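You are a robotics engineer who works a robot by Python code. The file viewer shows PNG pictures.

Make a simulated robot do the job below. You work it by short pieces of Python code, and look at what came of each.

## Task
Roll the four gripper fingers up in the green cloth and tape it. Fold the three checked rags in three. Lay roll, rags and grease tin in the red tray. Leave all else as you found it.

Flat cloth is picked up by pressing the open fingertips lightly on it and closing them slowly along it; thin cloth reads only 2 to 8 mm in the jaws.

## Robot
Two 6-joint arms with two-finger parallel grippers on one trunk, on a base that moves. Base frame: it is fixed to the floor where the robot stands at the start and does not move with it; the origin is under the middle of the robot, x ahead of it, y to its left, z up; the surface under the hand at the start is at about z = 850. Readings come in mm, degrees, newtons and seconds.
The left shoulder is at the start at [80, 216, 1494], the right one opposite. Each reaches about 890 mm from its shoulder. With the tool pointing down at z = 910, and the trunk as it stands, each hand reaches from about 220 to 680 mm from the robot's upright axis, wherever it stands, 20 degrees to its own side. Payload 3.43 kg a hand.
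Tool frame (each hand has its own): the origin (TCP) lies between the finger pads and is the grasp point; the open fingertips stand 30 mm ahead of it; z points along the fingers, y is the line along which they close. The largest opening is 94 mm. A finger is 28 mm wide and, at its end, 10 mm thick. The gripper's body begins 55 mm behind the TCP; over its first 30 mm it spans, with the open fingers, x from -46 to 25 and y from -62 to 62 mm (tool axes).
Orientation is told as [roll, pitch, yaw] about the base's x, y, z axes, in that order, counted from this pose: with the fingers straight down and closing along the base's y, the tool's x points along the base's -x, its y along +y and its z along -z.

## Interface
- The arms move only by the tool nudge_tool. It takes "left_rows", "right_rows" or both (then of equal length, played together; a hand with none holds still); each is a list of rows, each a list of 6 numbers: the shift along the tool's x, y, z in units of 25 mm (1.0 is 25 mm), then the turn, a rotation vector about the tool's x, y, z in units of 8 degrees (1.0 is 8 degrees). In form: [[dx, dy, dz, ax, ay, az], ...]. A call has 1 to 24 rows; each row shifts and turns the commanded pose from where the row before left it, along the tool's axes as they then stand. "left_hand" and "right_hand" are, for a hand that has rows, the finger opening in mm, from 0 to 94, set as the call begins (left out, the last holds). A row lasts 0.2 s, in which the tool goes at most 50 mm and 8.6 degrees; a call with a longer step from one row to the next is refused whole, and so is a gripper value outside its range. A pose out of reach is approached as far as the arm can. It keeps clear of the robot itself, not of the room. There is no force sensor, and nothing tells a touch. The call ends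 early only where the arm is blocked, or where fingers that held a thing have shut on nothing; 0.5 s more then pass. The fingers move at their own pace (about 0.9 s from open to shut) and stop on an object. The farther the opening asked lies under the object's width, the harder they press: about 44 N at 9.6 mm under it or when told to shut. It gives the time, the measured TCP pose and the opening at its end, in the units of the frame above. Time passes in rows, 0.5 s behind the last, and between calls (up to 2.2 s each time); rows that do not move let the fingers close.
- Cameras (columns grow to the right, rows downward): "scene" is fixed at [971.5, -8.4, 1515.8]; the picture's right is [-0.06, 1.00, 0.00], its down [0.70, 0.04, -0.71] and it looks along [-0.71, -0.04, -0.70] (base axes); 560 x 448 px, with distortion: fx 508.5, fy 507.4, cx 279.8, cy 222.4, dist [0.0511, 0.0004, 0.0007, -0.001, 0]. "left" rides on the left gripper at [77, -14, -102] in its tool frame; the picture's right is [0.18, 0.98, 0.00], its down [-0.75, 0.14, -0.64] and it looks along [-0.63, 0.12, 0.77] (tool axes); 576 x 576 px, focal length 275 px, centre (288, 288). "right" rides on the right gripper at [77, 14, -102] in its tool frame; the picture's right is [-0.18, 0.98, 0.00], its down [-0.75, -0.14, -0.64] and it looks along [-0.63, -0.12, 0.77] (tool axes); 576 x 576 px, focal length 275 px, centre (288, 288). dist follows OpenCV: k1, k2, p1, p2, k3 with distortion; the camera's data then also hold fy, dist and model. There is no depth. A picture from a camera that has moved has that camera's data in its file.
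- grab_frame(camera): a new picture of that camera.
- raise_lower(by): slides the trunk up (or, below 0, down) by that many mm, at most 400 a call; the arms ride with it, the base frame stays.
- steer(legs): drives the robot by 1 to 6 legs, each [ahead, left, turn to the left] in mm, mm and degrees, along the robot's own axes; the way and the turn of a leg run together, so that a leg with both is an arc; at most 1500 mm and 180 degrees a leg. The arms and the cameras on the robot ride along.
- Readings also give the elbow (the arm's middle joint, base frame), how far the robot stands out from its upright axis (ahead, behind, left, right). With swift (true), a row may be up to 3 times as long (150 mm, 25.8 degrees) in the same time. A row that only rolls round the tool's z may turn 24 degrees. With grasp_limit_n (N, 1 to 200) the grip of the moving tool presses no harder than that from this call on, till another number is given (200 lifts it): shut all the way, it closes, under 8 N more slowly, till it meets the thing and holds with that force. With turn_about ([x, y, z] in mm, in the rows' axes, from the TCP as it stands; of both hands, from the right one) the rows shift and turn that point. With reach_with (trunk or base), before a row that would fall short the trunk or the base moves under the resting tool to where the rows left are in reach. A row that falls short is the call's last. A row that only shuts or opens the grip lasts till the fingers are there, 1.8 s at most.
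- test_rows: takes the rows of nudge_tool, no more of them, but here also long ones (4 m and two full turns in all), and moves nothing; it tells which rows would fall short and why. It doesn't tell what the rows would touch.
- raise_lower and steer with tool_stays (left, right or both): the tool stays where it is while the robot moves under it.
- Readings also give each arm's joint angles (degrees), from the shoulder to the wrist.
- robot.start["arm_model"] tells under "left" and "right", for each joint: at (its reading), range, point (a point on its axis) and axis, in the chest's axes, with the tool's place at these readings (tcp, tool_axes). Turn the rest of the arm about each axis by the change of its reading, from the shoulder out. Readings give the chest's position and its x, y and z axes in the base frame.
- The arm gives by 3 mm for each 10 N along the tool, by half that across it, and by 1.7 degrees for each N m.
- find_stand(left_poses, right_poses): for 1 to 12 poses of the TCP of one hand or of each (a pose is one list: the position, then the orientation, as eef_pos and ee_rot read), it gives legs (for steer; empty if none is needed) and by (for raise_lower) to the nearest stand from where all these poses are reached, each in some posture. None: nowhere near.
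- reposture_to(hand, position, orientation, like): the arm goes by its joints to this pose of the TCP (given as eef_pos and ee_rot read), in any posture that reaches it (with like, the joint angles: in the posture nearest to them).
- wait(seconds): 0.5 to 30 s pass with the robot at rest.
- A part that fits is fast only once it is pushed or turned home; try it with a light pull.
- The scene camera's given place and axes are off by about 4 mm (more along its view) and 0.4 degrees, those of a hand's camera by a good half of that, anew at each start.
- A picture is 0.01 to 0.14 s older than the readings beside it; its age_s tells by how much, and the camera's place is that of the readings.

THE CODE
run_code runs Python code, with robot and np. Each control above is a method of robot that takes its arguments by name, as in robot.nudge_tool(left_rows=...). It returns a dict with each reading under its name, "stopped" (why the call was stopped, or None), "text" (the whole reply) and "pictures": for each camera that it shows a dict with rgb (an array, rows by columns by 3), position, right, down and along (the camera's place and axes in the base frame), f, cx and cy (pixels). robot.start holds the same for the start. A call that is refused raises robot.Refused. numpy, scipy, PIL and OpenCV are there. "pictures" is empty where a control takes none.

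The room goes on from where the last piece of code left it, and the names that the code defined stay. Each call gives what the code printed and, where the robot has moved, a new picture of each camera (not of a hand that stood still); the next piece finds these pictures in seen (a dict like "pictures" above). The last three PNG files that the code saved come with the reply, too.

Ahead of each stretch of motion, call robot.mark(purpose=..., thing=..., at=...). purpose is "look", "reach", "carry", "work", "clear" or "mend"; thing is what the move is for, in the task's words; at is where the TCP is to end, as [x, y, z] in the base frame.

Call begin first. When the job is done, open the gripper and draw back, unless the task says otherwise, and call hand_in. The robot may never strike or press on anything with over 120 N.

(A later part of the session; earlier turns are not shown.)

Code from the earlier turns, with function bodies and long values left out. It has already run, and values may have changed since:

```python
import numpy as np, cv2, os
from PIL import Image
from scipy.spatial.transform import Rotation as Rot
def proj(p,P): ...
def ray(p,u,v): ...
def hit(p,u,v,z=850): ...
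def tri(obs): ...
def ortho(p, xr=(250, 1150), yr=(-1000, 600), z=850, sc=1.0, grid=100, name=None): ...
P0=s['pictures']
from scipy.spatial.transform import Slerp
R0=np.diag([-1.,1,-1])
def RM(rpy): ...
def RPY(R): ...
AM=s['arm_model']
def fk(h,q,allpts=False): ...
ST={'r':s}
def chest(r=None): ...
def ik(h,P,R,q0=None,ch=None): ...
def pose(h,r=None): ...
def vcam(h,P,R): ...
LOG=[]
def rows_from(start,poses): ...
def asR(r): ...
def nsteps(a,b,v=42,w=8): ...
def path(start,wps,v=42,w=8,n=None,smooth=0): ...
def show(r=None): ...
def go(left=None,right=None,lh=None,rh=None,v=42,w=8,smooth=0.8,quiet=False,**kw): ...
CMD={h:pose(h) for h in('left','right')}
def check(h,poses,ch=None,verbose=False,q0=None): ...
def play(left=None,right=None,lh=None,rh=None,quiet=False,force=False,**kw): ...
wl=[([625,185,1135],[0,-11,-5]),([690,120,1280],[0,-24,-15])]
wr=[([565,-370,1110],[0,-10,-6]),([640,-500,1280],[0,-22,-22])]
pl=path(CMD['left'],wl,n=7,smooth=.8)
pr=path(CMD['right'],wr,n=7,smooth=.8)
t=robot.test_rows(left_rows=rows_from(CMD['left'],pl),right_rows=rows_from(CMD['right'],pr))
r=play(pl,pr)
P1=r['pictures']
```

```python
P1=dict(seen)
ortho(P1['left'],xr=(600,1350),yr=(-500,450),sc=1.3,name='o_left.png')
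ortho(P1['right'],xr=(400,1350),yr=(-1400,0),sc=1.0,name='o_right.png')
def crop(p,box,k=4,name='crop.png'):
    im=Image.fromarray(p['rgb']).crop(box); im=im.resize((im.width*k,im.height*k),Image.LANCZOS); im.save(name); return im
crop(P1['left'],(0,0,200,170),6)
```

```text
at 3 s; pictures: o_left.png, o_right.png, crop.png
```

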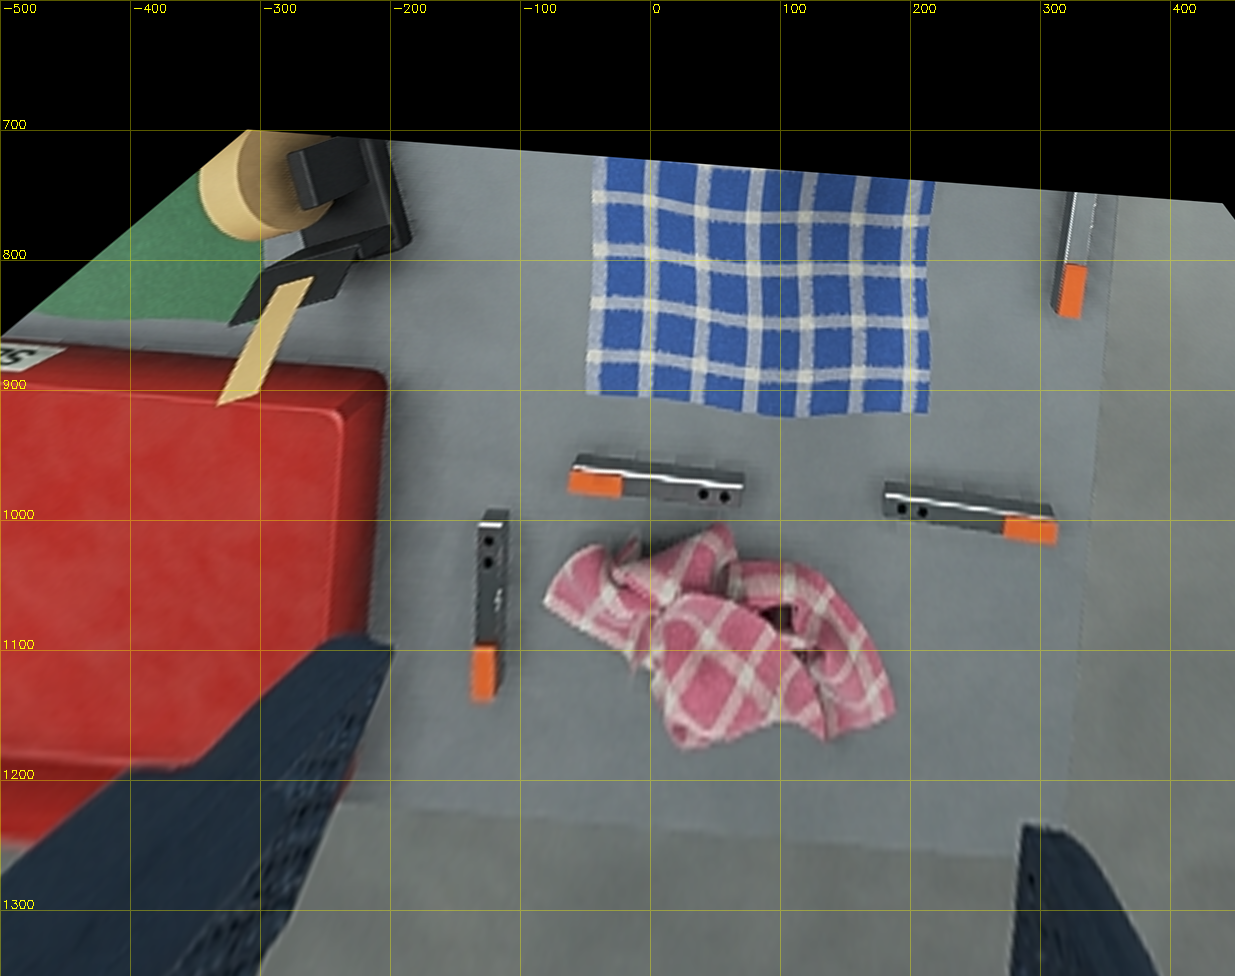

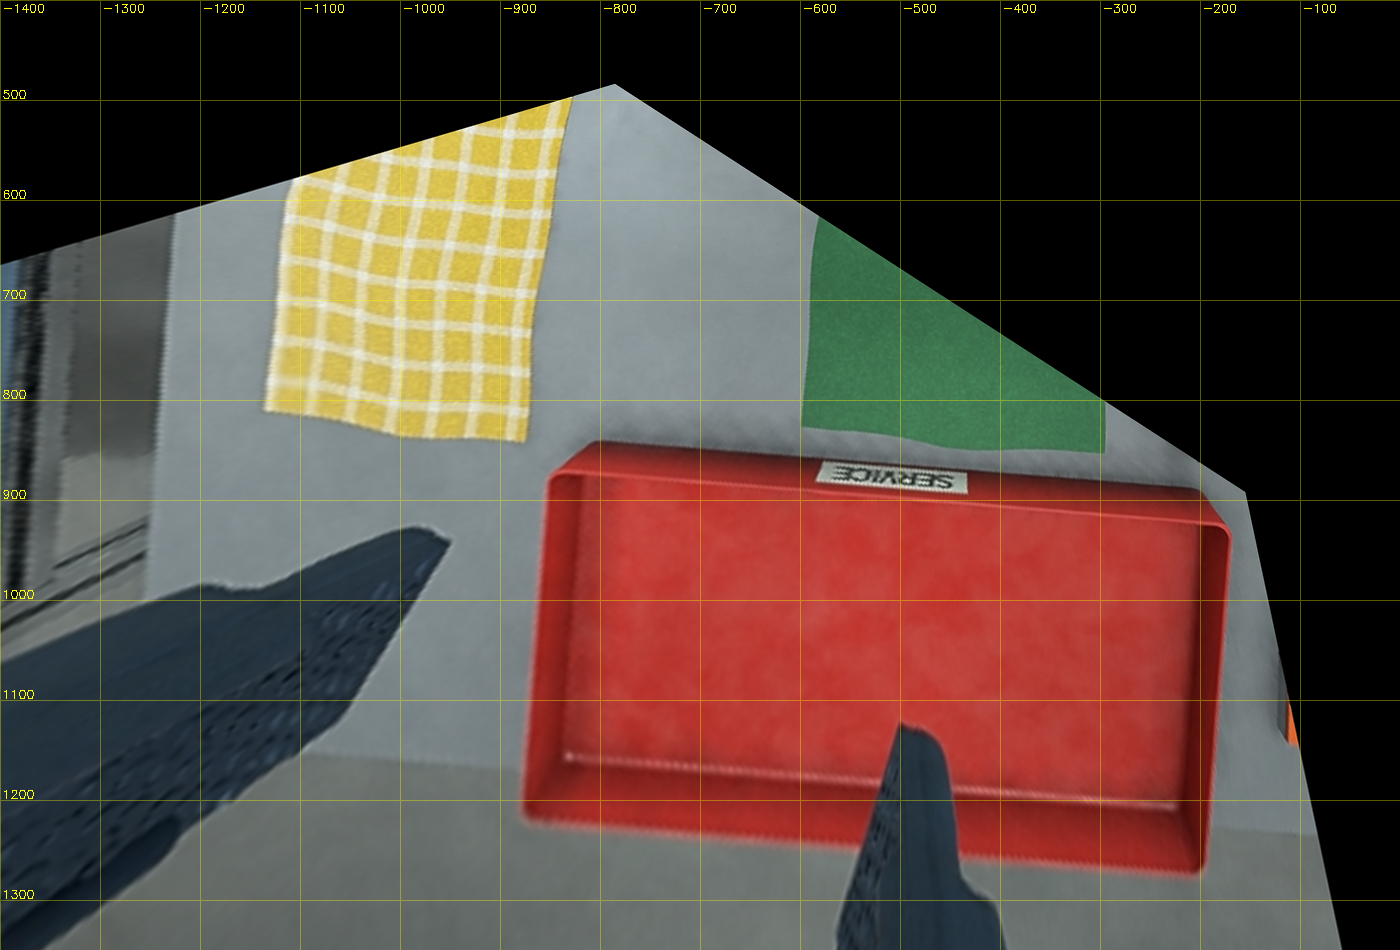

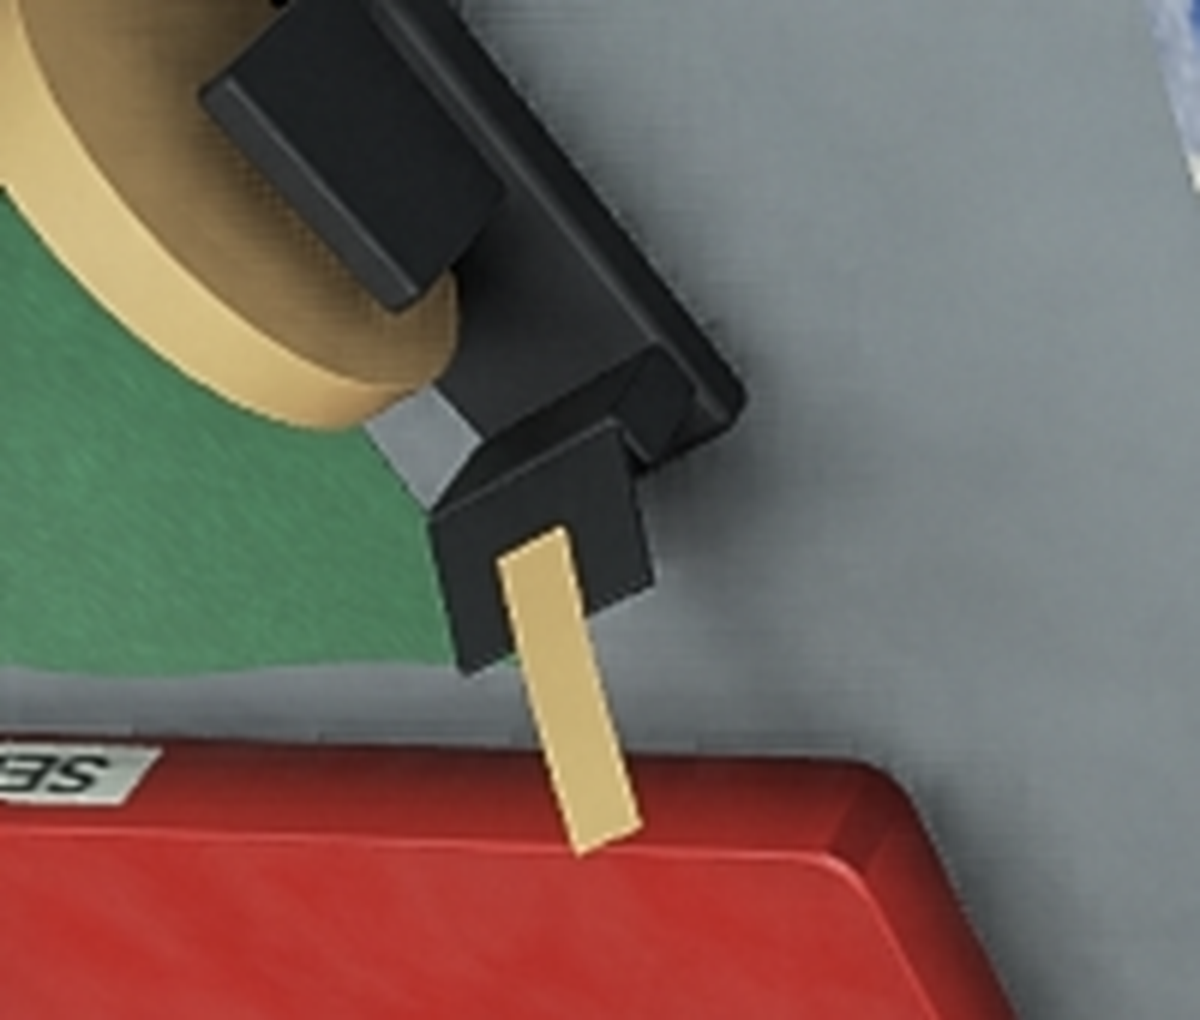

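```python
for P,rpy in [([778,328,885],[0,0,0]),([900,100,885],[0,0,0]),([965,5,885],[0,0,0]),([1000,5,885],[0,0,0]),([1060,-122,885],[0,0,0]),([1060,-122,885],[0,-35,0]),([1100,50,885],[0,0,0]),([1025,-520,920],[0,0,0])]:
    try:
        t=robot.find_stand(left_poses=[P+rpy]); print(P,rpy,t['text'])
    except Exception as e: print(P,rpy,'ERR',e)
crop(P1['scene'],(180,150,420,340),5)
crop(P1['left'],(190,130,430,250),5,'crop2.png')
```

```text
[778, 328, 885] [0, 0, 0] legs: [[225.0, -75.0, 0.0]]
by: -200.0
[900, 100, 885] [0, 0, 0] legs: [[300.0, -75.0, 0.0]]
by: -200.0
[965, 5, 885] [0, 0, 0] legs: [[300.0, 0.0, 0.0], [0.0, 0.0, -30.0]]
by: -200.0
[1000, 5, 885] [0, 0, 0] legs: [[300.0, -150.0, 0.0], [0.0, 0.0, -30.0]]
by: -200.0
[1060, -122, 885] [0, 0, 0] legs: [[300.0, -150.0, 0.0], [0.0, 0.0, -60.0]]
by: -200.0
[1060, -122, 885] [0, -35, 0] legs: [[300.0, -225.0, 0.0], [0.0, 0.0, -15.0]]
by: -300.0
[1100, 50, 885] [0, 0, 0] legs: [[300.0, 0.0, 0.0], [0.0, 0.0, -60.0]]
by: -200.0
[1025, -520, 920] [0, 0, 0] legs: [[300.0, -225.0, 0.0], [0.0, 0.0, -90.0]]
by: -200.0
at 3 s; pictures: scene, crop.png, crop2.png
```

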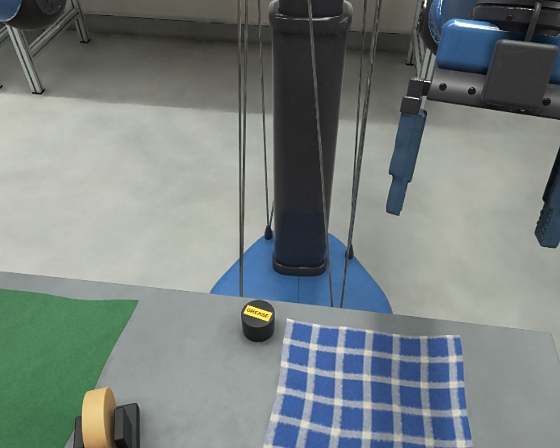

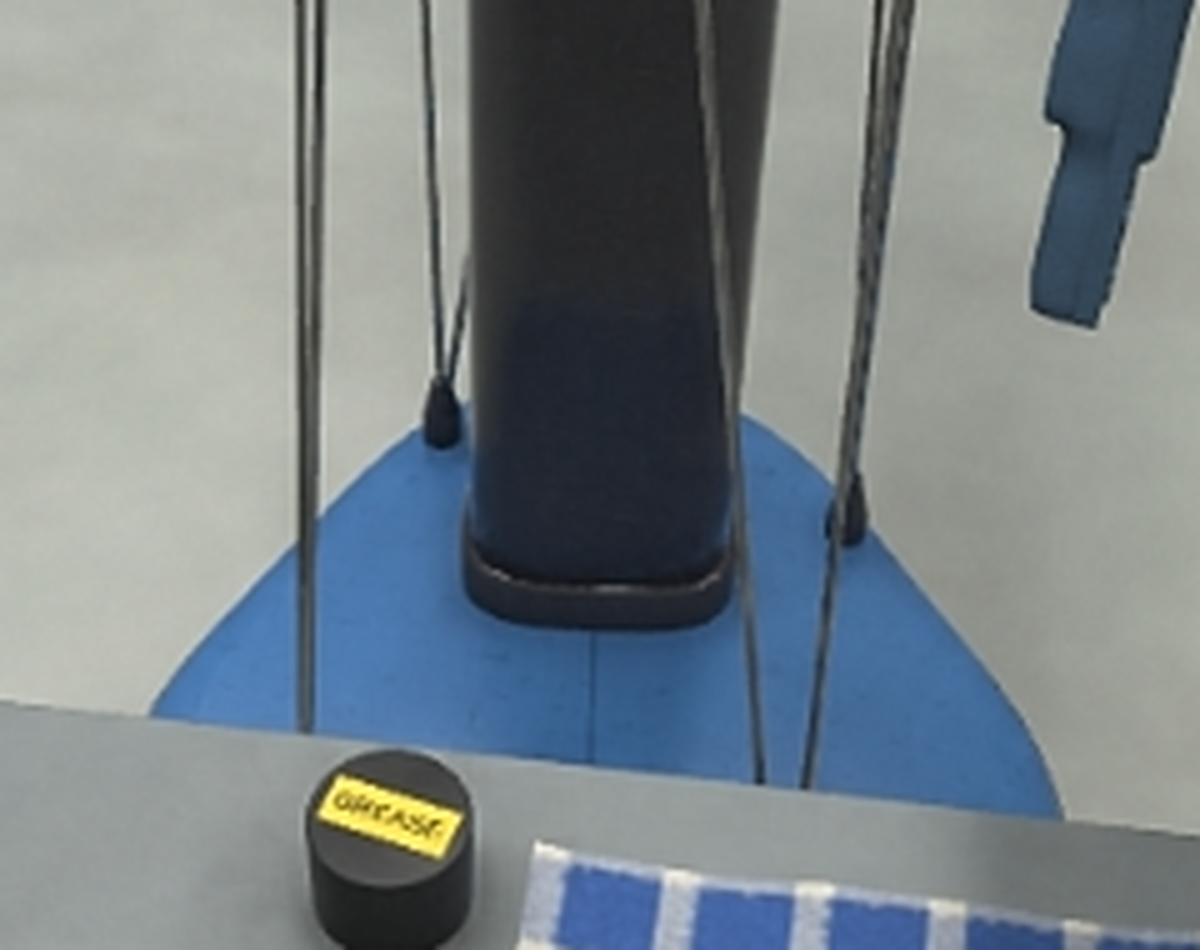

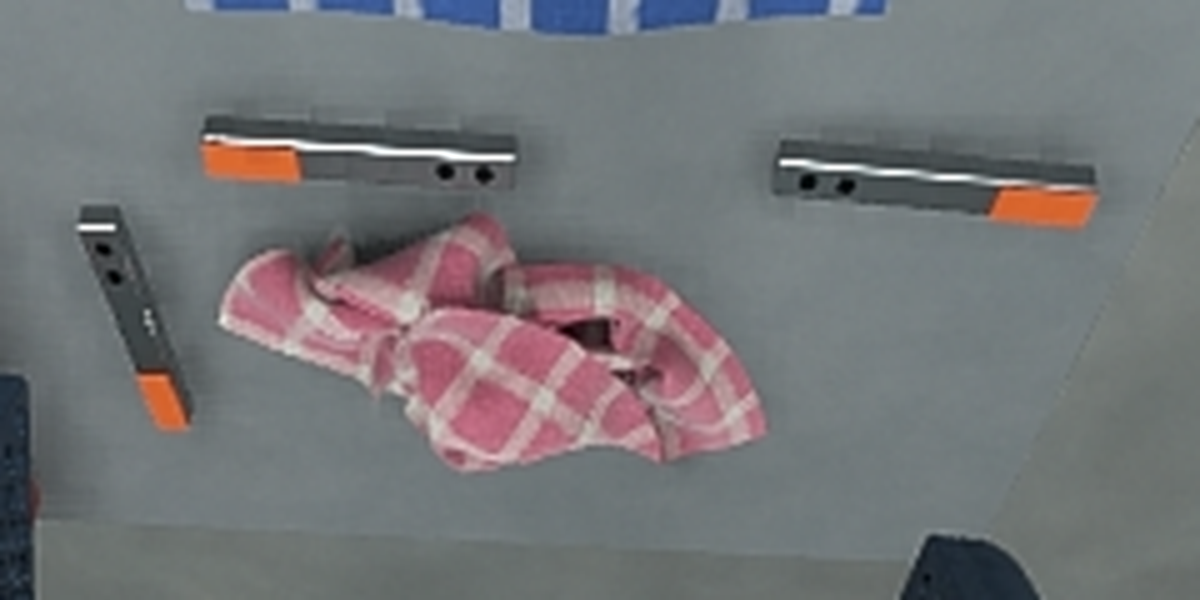

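```python
# triangulate cloth corners between start pictures and survey pictures
obs={'blue_nl':[(P0['left'],25,22.5),(P0['scene'],287.5,319)],
'blue_nr':[(P0['left'],318.5,108),(P0['scene'],460,335.5)],
'green_nr':[(P0['right'],346.5,113),(P0['scene'],138.5,300.5)],
'tablecorner':[(P0['left'],453,119.5),(P0['scene'],551,332.5)],
'F1tip':[(P0['left'],317,331),(P1['left'],446.5,85)]}
for k,o in obs.items(): print(k,*tri(o))
for p,pts in[(P0['right'],[(0,118),(575,41)]),(P0['left'],[(120,0),(453,119.5)]),(P0['scene'],[(0,272),(551,332.5)])]:
    a,b=[hit(p,*x) for x in pts]; print(a.round(),b.round(),np.degrees(np.arctan2(b[0]-a[0],b[1]-a[1])))
for P,rpy in [([1200,0,885],[0,0,0]),([1150,-500,885],[0,0,0]),([900,-420,885],[0,0,0]),([900,-1000,885],[0,0,0]),([900,-1200,885],[0,0,0]),([950,450,885],[0,0,0])]:
    for h in('left','right'):
        t=robot.find_stand(**{h+'_poses':[P+rpy]}); print(h,P,rpy,t['text'].replace('\n',' '))
crop(P0['left'],(290,250,390,350),8)
```

```text
blue_nl [511.24628366 -24.09358282 848.23263464] [1.7054218538075356, 1.7054218538075838]
blue_nr [525.18421116 238.15222391 852.09890275] [2.4607850287422313, 2.4607850287423223]
green_nr [ 491.72145853 -261.47344108  855.09342634] [2.9072064496024503, 2.9072064496025614]
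tablecorner [510.34797859 373.27356613 854.64084458] [2.517159779410959, 2.517159779410827]
F1tip [837.67688015 318.95372519 862.32463928] [1.069444903325399, 1.0694449033252758]
[ 433. -586.  850.] [475. -68. 850.] 4.5756936816632425
[483.  61. 850.] [511. 379. 850.] 4.947596897910336
[ 444. -510.  850.] [508. 373. 850.] 4.13230981586208
left [1200, 0, 885] [0, 0, 0] legs: None by: None
right [1200, 0, 885] [0, 0, 0] legs: [[900.0, 675.0, 0.0]] by: -200.0
left [1150, -500, 885] [0, 0, 0] legs: None by: None
right [1150, -500, 885] [0, 0, 0] legs: None by: None
left [900, -420, 885] [0, 0, 0] legs: [[300.0, -300.0, 0.0], [0.0, 0.0, -30.0]] by: -200.0
right [900, -420, 885] [0, 0, 0] legs: [[300.0, -150.0, 0.0]] by: -200.0
left [900, -1000, 885] [0, 0, 0] legs: [[225.0, -750.0, 0.0], [0.0, 0.0, -60.0]] by: -200.0
right [900, -1000, 885] [0, 0, 0] legs: [[300.0, -750.0, 0.0]] by: -200.0
left [900, -1200, 885] [0, 0, 0] legs: [[225.0, -825.0, 0.0], [0.0, 0.0, -90.0]] by: -200.0
right [900, -1200, 885] [0, 0, 0] legs: [[300.0, -750.0, 0.0]] by: -200.0
left [950, 450, 885] [0, 0, 0] legs: [[300.0, 75.0, 0.0], [0.0, 0.0, -30.0]] by: -200.0
right [950, 450, 885] [0, 0, 0] legs: [[450.0, 675.0, 0.0]] by: -100.0
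at 3 s; pictures: scene, crop.png
```

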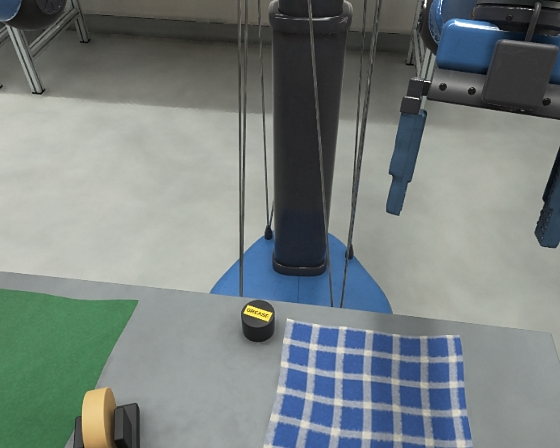

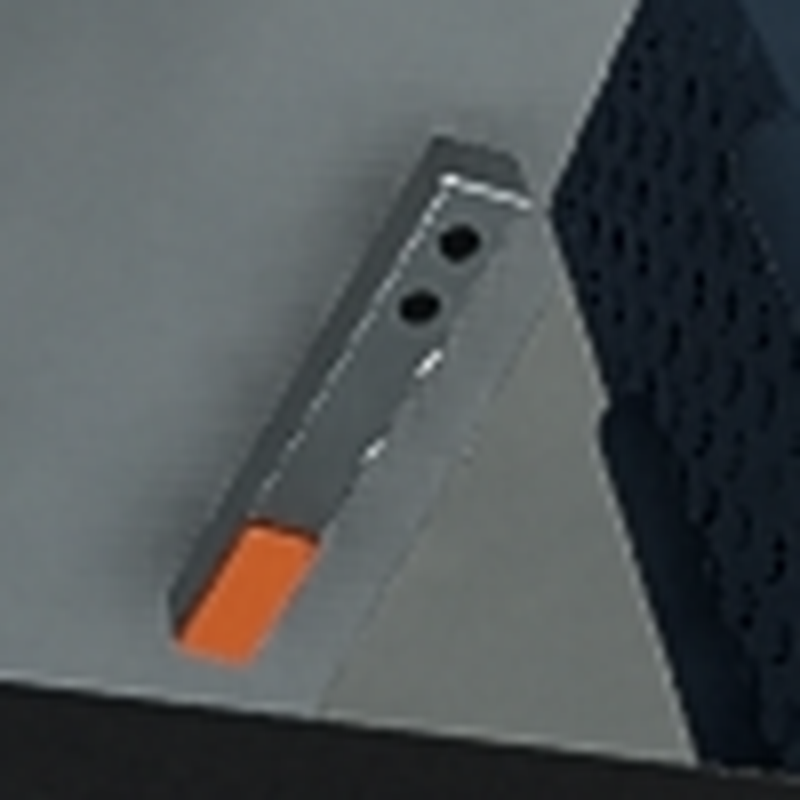

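```python
TA=-4.4; TR=Rot.from_euler('z',TA,degrees=True).as_matrix(); TO=np.array([479.,0,0]); ZT=850.
def T(u,v,z): return TO+TR@np.array([u,v,z],float)
def iT(P): return (np.asarray(P,float)-TO)@TR
def RT(yaw=0,pitch=0,roll=0):
    # spin about the tool axis first, then lean: pitch<0 = fingers point away from the robot, roll>0 = fingers point to +v
    return TR@Rot.from_euler('y',pitch,degrees=True).as_matrix()@Rot.from_euler('x',roll,degrees=True).as_matrix()@Rot.from_euler('z',yaw,degrees=True).as_matrix()@R0
def tcam(p):
    q=dict(p); q['position']=iT(p['position'])
    for k in('right','down','along'): q[k]=np.asarray(p[k])@TR
    return q
def H(p,u,v,z=None): return iT(hit(p,u,v,ZT if z is None else z))
def tortho(p,ur,vr,z=None,sc=2,grid=50,name='o.png'): return ortho(tcam(p),ur,vr,ZT if z is None else z,sc,grid,name)
def tshow(r=None):
    r=r or ST['r']
    for h in('left','right'):
        P,R=pose(h,r); print(h,'uvz',iT(P).round(1),'cmd',iT(CMD[h][0]).round(1),'rot err',Rot.from_matrix(R@CMD[h][1].T).as_rotvec(degrees=True).round(1),'w',r[h+'_grip_width'],'q',r[h+'_joint angles'])
    b=r['robot x, y, heading']; print('base uv',iT([b[0],b[1],0])[:2].round(1),'hd',round(b[2]-TA,1),'chest z',r['chest position'][2],'t',r['time'],'stopped',r['stopped'])
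show=tshow
def vchest(u,v,z,hd=0): 
    R=Rot.from_euler('z',TA+hd,degrees=True).as_matrix(); return T(u,v,z)+R@np.array([3,0,0]),R
def carry_cmd(r0,r1):
    c0,R0_=chest(r0); c1,R1_=chest(r1); D=R1_@R0_.T
    for h in CMD: CMD[h]=(c1+D@(CMD[h][0]-c0),D@CMD[h][1])
def drive(u,v,hd=0,via=(),**kw):
    b=ST['r']['robot x, y, heading']; x=np.array([b[0],b[1],0.]); a=b[2]; legs=[]
    for (uu,vv,hh) in list(via)+[(u,v,hd)]:
        tgt=T(uu,vv,0); turn=TA+hh-a
        if abs(turn)<0.25: turn=0.
        # a leg with a turn is an arc: solve the body-frame way for it
        th=np.radians(turn); M=np.eye(2) if abs(th)<1e-6 else np.array([[np.sin(th),-(1-np.cos(th))],[1-np.cos(th),np.sin(th)]])/th
        d=Rot.from_euler('z',-a,degrees=True).apply(tgt-x)[:2]; d=np.linalg.solve(M,d)
        legs.append([float(d[0]),float(d[1]),float(turn)]); x=tgt; a+=turn
    r0=ST['r']; r=robot.steer(legs=legs,**kw); ST['r']=r; LOG.append(r)
    keep={h:CMD[h] for h in CMD if kw.get('tool_stays') in(h,'both')}
    carry_cmd(r0,r); CMD.update(keep); print(legs); tshow(); return r
def trunk(by,**kw):
    r0=ST['r']; r=robot.raise_lower(by=by,**kw); ST['r']=r; LOG.append(r)
    keep={h:CMD[h] for h in CMD if kw.get('tool_stays') in(h,'both')}
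    carry_cmd(r0,r); CMD.update(keep); tshow(); return r
def mark(purpose,thing,P): robot.mark(purpose=purpose,thing=thing,at=[round(float(x),1) for x in P])
SN=[]
def snap(*cams):
    out={}
    for c in cams or('left','right','scene'):
        out[c]=robot.grab_frame(camera=c)['pictures'][c]
    SN.append((out,ST['r'])); return out
tortho(P1['left'],(150,720),(-350,420),z=862,sc=1.8)
ch=vchest(-175,150,1364)
for h,P,R in[('left',T(490,335,883),RT(-90)),('left',T(490,335,960),RT(-90)),('right',T(485,0,883),RT(90)),('right',T(485,0,960),RT(90)),('right',T(540,-77,883),RT(0))]:
    print(h,ik(h,P,R,ch=ch))
```

```text
left (array([ -3. ,  40.7,   0. ,  51.3,  -0. , -92. , -87. ]), 0.0)
left (array([  -3. ,   41.3,    0. ,   64. ,   -0. , -105.4,  -87. ]), 0.0)
right (array([ -6.5,  40.2,   0. ,  52.3,   0. , -92.5, -83.5]), 0.0)
right (array([  -6.5,   40.9,    0. ,   64.8,    0. , -105.7,  -83.5]), 0.0)
right (array([  1. ,  60.5,   0. ,  12.4,   0. , -72. ,  -1. ]), 4.5)
at 3 s; pictures: o.png
```

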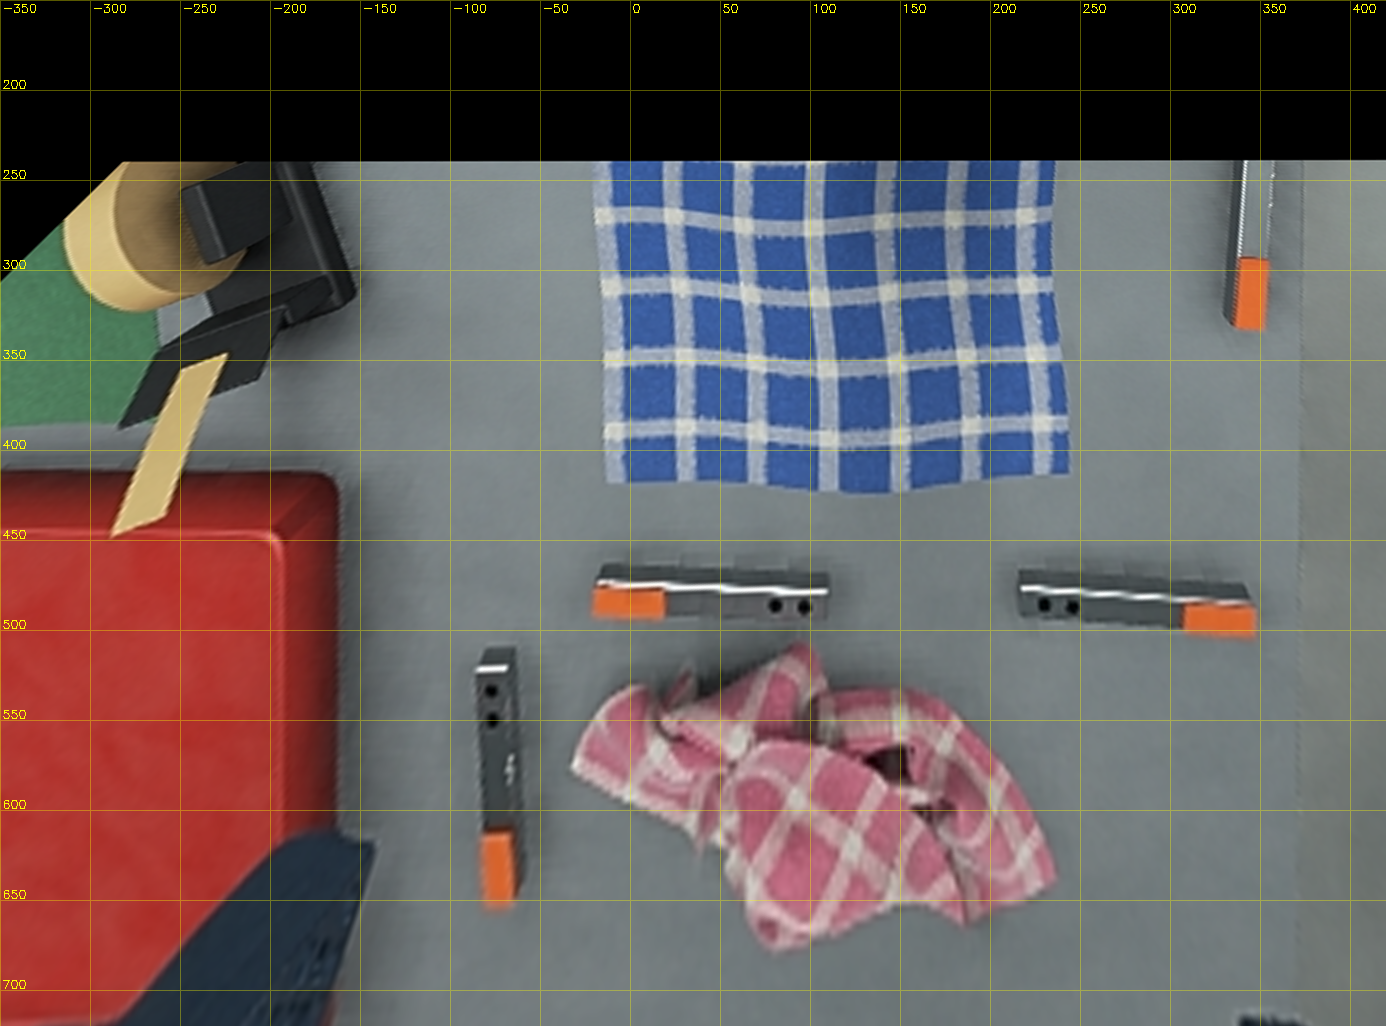

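```python
for h in CMD: CMD[h]=pose(h)
mark('reach','gripper fingers',T(492,330,960))
drive(-175,160)
a=snap(); P2=a
trunk(-130)
P3=snap()
wl=[(T(493,335,960),RT(-94))]; wr=[(T(483,0,960),RT(88.5))]
pl=path(CMD['left'],wl); pr=path(CMD['right'],wr); n=max(len(pl),len(pr))
pl=path(CMD['left'],wl,n=n); pr=path(CMD['right'],wr,n=n)
print(check('left',pl),check('right',pr),n)
```

```text
[[312.8502892504987, 185.06588284638778, -4.5]]
left uvz [ 467.1  251.7 1280.2] cmd [ 466.6  251.2 1280.5] rot err [-0.  0.  0.] w 94.0 q [-8.0, 45.3, 0.0, 90.5, 3.0, -111.6, -5.6]
right uvz [ 416.3 -368.1 1280.9] cmd [ 416.2 -368.4 1281.2] rot err [-0.  0.  0.] w 94.0 q [27.7, 47.9, 0.0, 85.9, 2.4, -111.6, -4.5]
base uv [-223.7  130.8] hd 0.1 chest z 1493.8 t 10.2 stopped stopped in leg 1: the robot was blocked (the scanner: something stands in the base's way); the commanded pose is now the measured one
left uvz [ 467.2  251.4 1150.6] cmd [ 466.5  251.2 1150.7] rot err [-0.  -0.1  0. ] w 94.0 q [-8.0, 45.4, 0.0, 90.4, 3.0, -111.5, -5.5]
right uvz [ 416.  -368.4 1151.5] cmd [ 416.1 -368.4 1151.4] rot err [-0.  0.  0.] w 94.0 q [27.7, 47.9, 0.0, 85.9, 2.4, -111.7, -4.5]
base uv [-223.7  130.8] hd 0.1 chest z 1363.9 t 12.4 stopped None
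(0, np.float64(4.0), array([ -1. ,  54.2,   0. ,  39.5,   0. , -93.6, -92.9])) (0, np.float64(3.0), array([ -7.7,  52.7,   0. ,  42.3,  -0. , -95. , -80.8])) 14
at 12 s; pictures: scene, right, left
```

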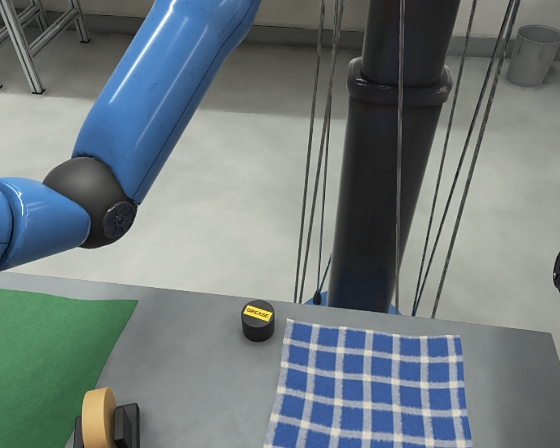

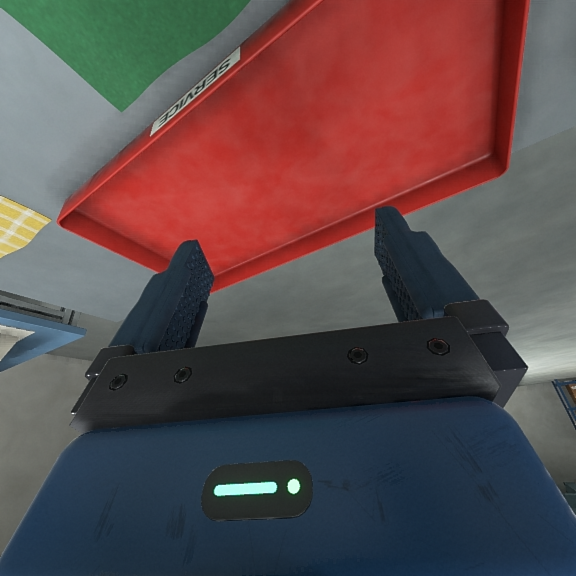

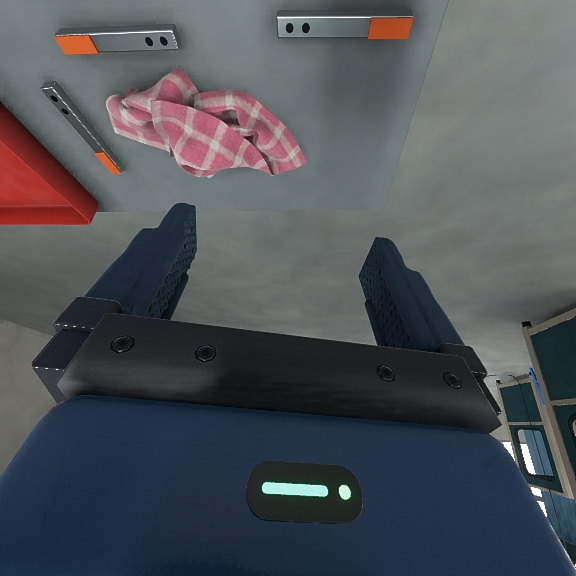

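```python
print(LOG[-2]['text'])
for z in(1304,1294,1274):
    ch=vchest(-223.7,130.8,z)
    print(z,ik('left',T(493,335,883),RT(-94),ch=ch),ik('right',T(483,0,883),RT(88.5),ch=ch))
tortho(P3['left'],(430,720),(-130,400),z=862,sc=2.6,name='o1.png')
tortho(P2['left'],(430,720),(-130,400),z=862,sc=2.6,name='o2.png')
crop(P3['left'],(30,0,430,190),3)
```

```text
time: 10.2
left_eef_pos: [964.0, 215.1, 1280.2]
left_ee_rot: [0.2, -24.3, -19.7]
left_grip_width: 94.0
left_joint angles: [-8.0, 45.3, 0.0, 90.5, 3.0, -111.6, -5.6]
left_elbow: [642.0, 296.0, 1265.0]
right_eef_pos: [865.8, -399.0, 1280.9]
right_ee_rot: [0.1, -22.2, -26.3]
right_grip_width: 94.0
right_joint angles: [27.7, 47.9, 0.0, 85.9, 2.4, -111.6, -4.5]
right_elbow: [580.0, -229.0, 1278.0]
trunk travel left (down, up): [-825.0, 15.0]
robot x, y, heading: [266.0, 147.6, -4.3]
stands out: [730.0, 380.0, 360.0, 560.0]
chest position: [268.5, 148.0, 1493.8]
chest axes: [[0.997, -0.0772, -0.0003], [0.0772, 0.997, 0.0001], [0.0003, -0.0001, 1.0]]
stopped in leg 1: the robot was blocked (the scanner: something stands in the base's way); the commanded pose is now the measured one
1304 (array([ -1. ,  54.5,   0. ,  35.8,  -0. , -90.2, -93. ]), 0.0) (array([ -7.7,  52.8,   0. ,  39. ,   0. , -91.8, -80.8]), 0.0)
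1294 (array([ -1. ,  54.1,   0. ,  38.3,  -0. , -92.4, -93. ]), 0.0) (array([ -7.7,  52.6,   0. ,  41.3,   0. , -93.9, -80.8]), 0.0)
1274 (array([ -1. ,  53.8,   0. ,  42.4,  -0. , -96.2, -93. ]), 0.0) (array([ -7.7,  52.5,   0. ,  45.1,   0. , -97.5, -80.8]), 0.0)
at 12 s; pictures: o1.png, o2.png, crop.png
```

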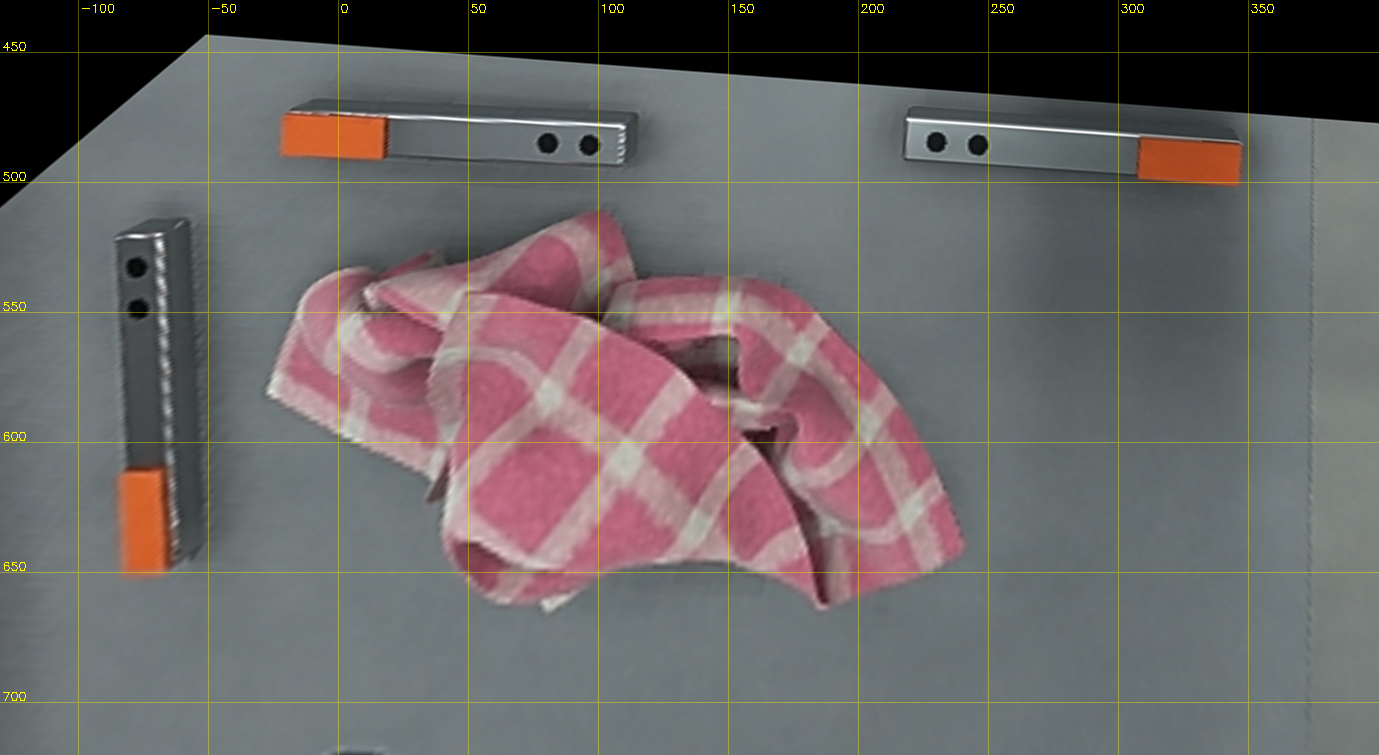

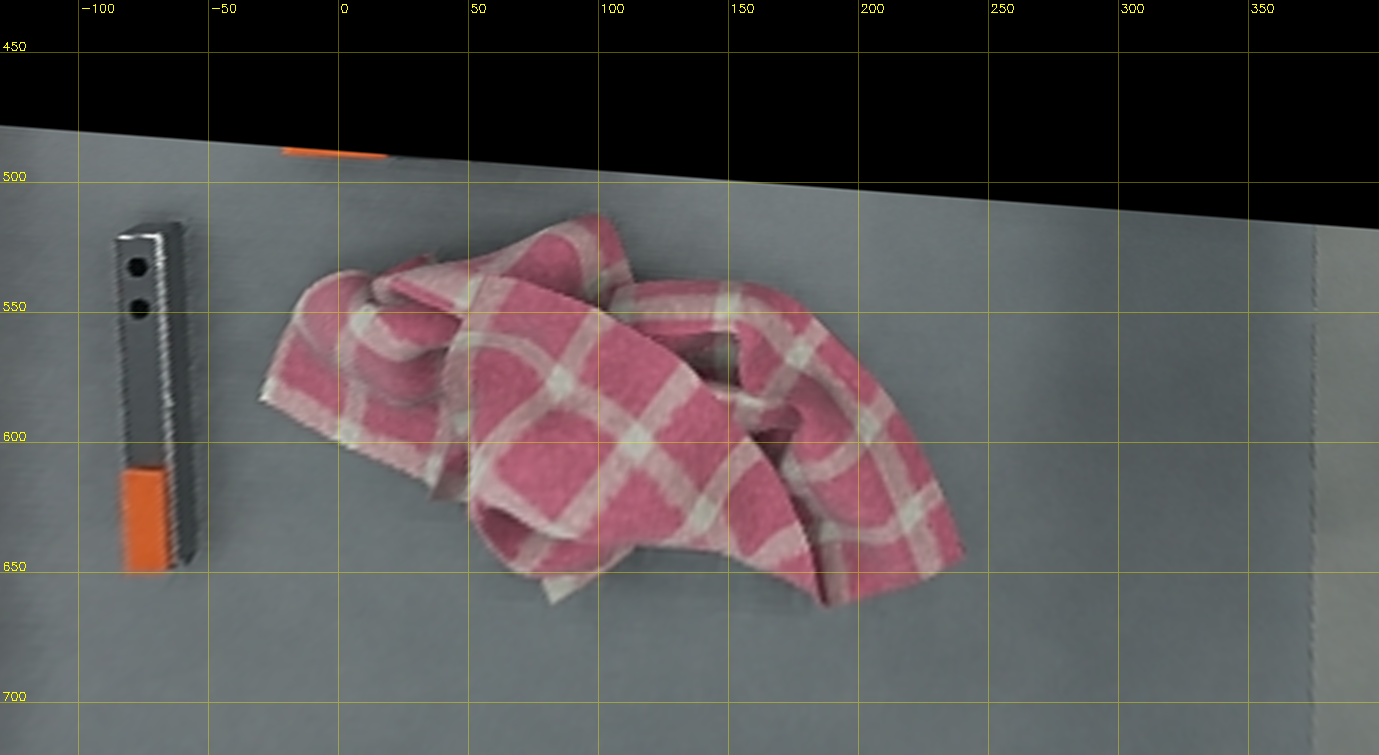

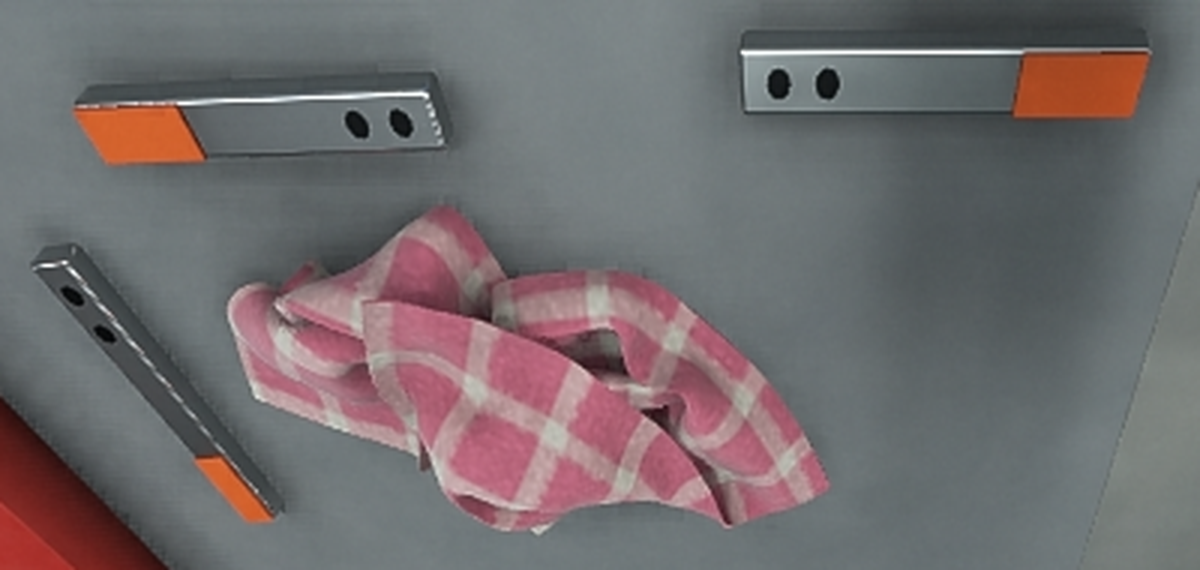

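```python
trunk(-60)
go(left=[(T(491.5,332,955),RT(-94.2))],right=[(T(480,-180,1050),RT(45,-8)),(T(482,-5,955),RT(88.3))],lh=44,rh=44)
P4=snap()
tortho(P4['left'],(430,560),(180,400),z=862,sc=5,grid=10,name='o1.png')
tortho(P4['right'],(430,560),(-70,150),z=862,sc=5,grid=10,name='o2.png')
```

```text
left uvz [ 466.8  251.4 1090.9] cmd [ 466.4  251.2 1090.8] rot err [-0.  -0.1  0. ] w 94.0 q [-8.0, 45.3, 0.0, 90.5, 3.0, -111.6, -5.5]
right uvz [ 415.7 -367.9 1091.4] cmd [ 416.  -368.4 1091.5] rot err [-0.  0.  0.] w 94.0 q [27.7, 47.8, 0.0, 86.0, 2.4, -111.7, -4.5]
base uv [-223.7  130.8] hd 0.1 chest z 1304.0 t 13.7 stopped None
left uvz [492.3 332.2 954.8] cmd [491.5 332.  955. ] rot err [ 0.   0.2 -0.1] w 43.7 q [-1.3, 54.6, 0.0, 48.5, 0.0, -103.3, -92.9]
right uvz [482.   -5.  954.7] cmd [482.  -5. 955.] rot err [-0.2  0.1 -0.2] w 43.6 q [-7.4, 53.2, 0.0, 51.3, -0.2, -104.5, -80.8]
base uv [-223.8  130.8] hd 0.1 chest z 1304.0 t 17.1 stopped None
at 17 s; pictures: scene, right, left, o1.png, o2.png
```

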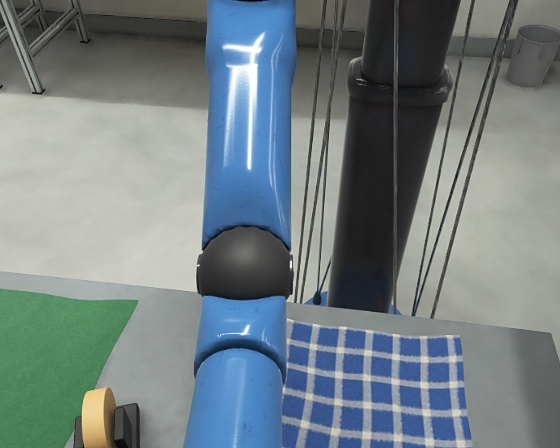

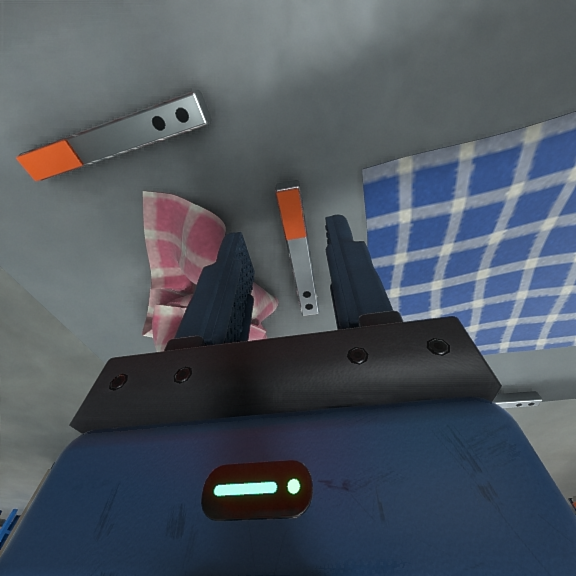

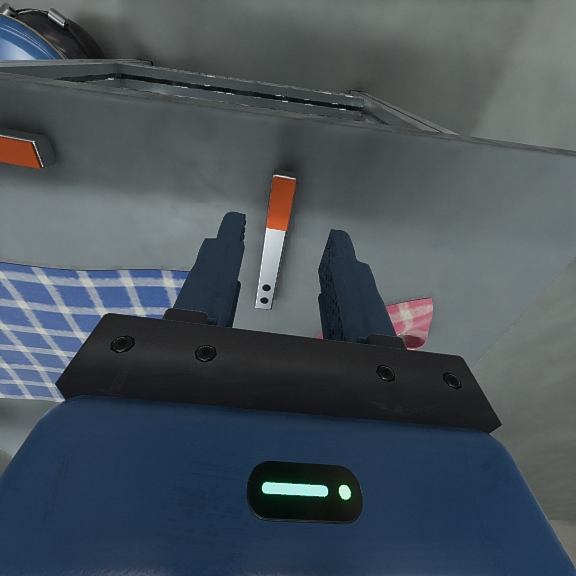

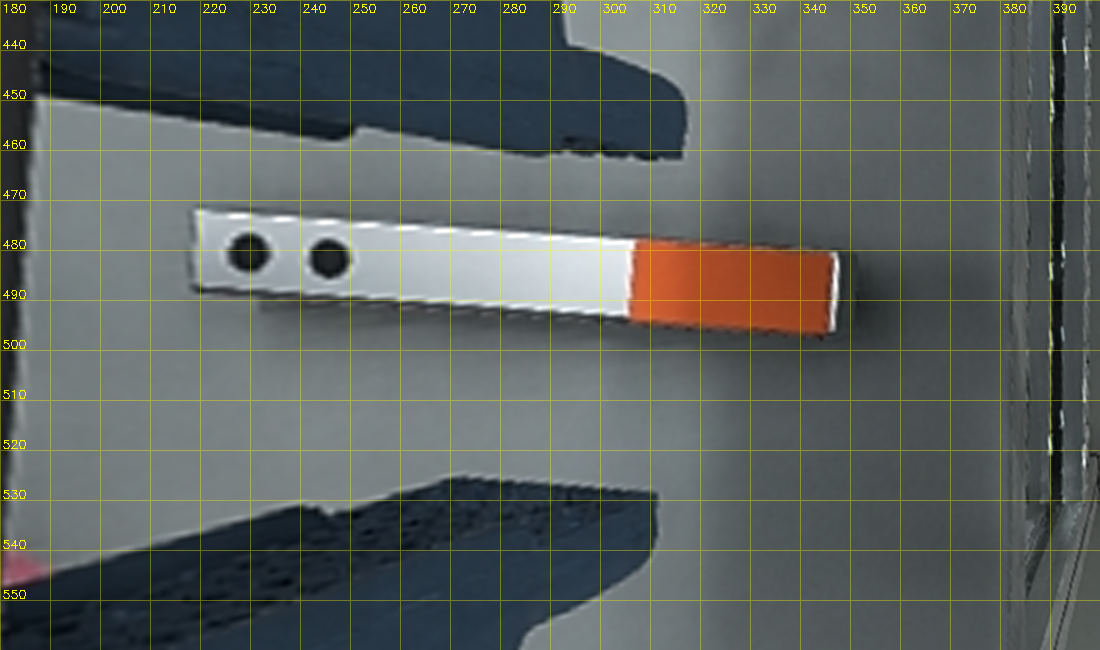

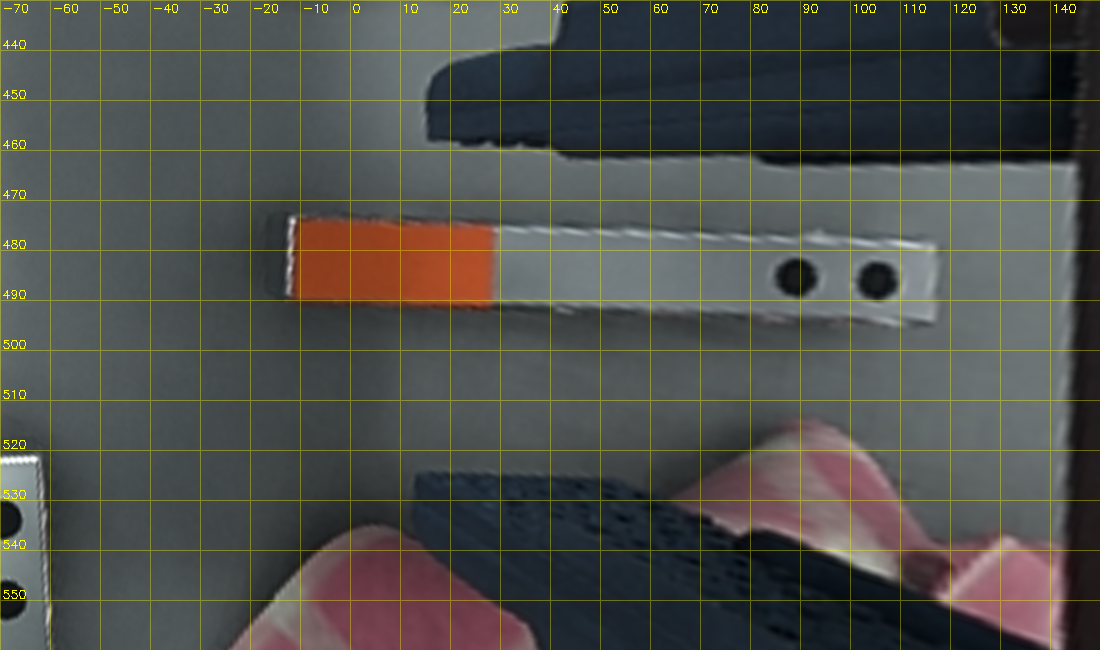

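```python
from scipy import ndimage as ndi
def patch(p,c,z,rad,sc=5):
    return ortho(tcam(p),(c[0]-rad,c[0]+rad),(c[1]-rad,c[1]+rad),z,sc,0)
def blob(p,c,z,kind,rad):
    sc=5; im=patch(p,c,z,rad,sc).astype(float)
    if (im.sum(-1)==0).mean()>0.02: return None
    if kind=='hole':
        g=im.mean(-1); g=cv2.GaussianBlur(g,(0,0),2); lo=g.min(); m=g<lo+0.4*(np.median(g)-lo); amin,amax=20,100
    elif kind=='pad':
        g=im[...,0]-im[...,2]; m=g>0.5*np.percentile(g,95); m&=g>50; amin,amax=500,900
    lab,n=ndi.label(m); best=None
    for i in range(1,n+1):
        rr,cc=np.nonzero(lab==i); A=len(rr)/sc/sc
        if not amin<A<amax or rr.min()==0 or cc.min()==0 or rr.max()==m.shape[0]-1 or cc.max()==m.shape[1]-1: continue
        q=np.array([c[0]-rad+rr.mean()/sc,c[1]-rad+cc.mean()/sc]); d=np.linalg.norm(q-c[:2])
        if best is None or d<best[0]: best=(d,q,A)
    if best is None: return None
    return best[1],proj(p,T(*best[1],z)),best[2]
FE={'F2h1':((485,84),'hole'),'F2h2':((486,100),'hole'),'F3h1':((483,230),'hole'),'F3h2':((484,246),'hole'),'F4h1':((533,-74),'hole'),'F4h2':((549,-73),'hole'),
    'F2p':((482,3),'pad'),'F3p':((490,326),'pad'),'F4p':((630,-72),'pad'),'F1p':((313,345),'pad')}
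VIEWS=[('left',P0),('left',P1),('left',P2),('left',P3),('left',P4),('right',P4)]
OBS=[]
for vi,(h,PP) in enumerate(VIEWS):
    for k,(c,kind) in FE.items():
        b=blob(PP[h],np.array(c,float),862,kind,14 if kind=='hole' else 35)
        if b is not None: OBS.append((vi,k,b[1])); print(vi,h,k,b[0].round(1),b[1].round(1),round(b[2]))
crop(P4['left'],(200,190,380,340),6,'c1.png'); crop(P4['right'],(200,190,380,340),6,'c2.png')
```

```text
0 left F1p [315.  344.3] [320.4 324. ] 645
1 left F2h1 [486.2  80.6] [278.6 163.9] 32
1 left F2h2 [487.   96.6] [286.3 164.4] 34
1 left F3h1 [485.7 230. ] [351.1 165.9] 34
1 left F3h2 [487.2 245.8] [358.8 166.8] 31
1 left F4h1 [533.7 -77.3] [210.2 179.4] 28
1 left F4h2 [549.9 -76.5] [212.5 185. ] 31
1 left F2p [484.7  -0.6] [239.9 162. ] 616
1 left F3p [494.2 327.2] [398.  170.9] 630
1 left F4p [632.3 -73.3] [222.2 209.8] 665
1 left F1p [313.  345.1] [452.2  69.6] 632
2 left F4h1 [532.6 -77.2] [92.7 46.5] 37
2 left F4h2 [548.6 -76.4] [100.7  59.2] 37
2 left F4p [629.9 -74. ] [133.7 112.6] 642
3 left F2h1 [484.9  80.5] [148.6  41.2] 40
3 left F2h2 [485.7  96.6] [163.2  40.7] 40
3 left F3h1 [484.5 230. ] [289.1  27.7] 38
3 left F3h2 [485.7 246. ] [305.4  27.6] 40
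3 left F4h1 [532.8 -77.6] [53.8 98.3] 40
3 left F4h2 [548.7 -77. ] [ 64.5 111. ] 39
3 left F2p [482.3  -1.8] [76.4 44.7] 627
3 left F4p [630.4 -74.7] [107.9 163. ] 668
4 left F2h1 [488.4  81. ] [263.8 384.2] 37
4 left F3h1 [480.6 229.7] [263.9 300.1] 37
4 left F3h2 [481.7 245.8] [266.1 287.4] 36
4 left F3p [487.4 325.8] [280.  205.5] 637
5 right F2h1 [485.4  89.2] [306.5 294. ] 40
5 right F2h2 [486.1 105.4] [308.6 306.3] 37
5 right F4h1 [533.9 -69.5] [181.7 114.9] 40
5 right F4h2 [550.  -68.7] [158.2 123. ] 42
5 right F2p [482.6   8.8] [291.5 215.6] 634
at 17 s; pictures: c1.png, c2.png
```

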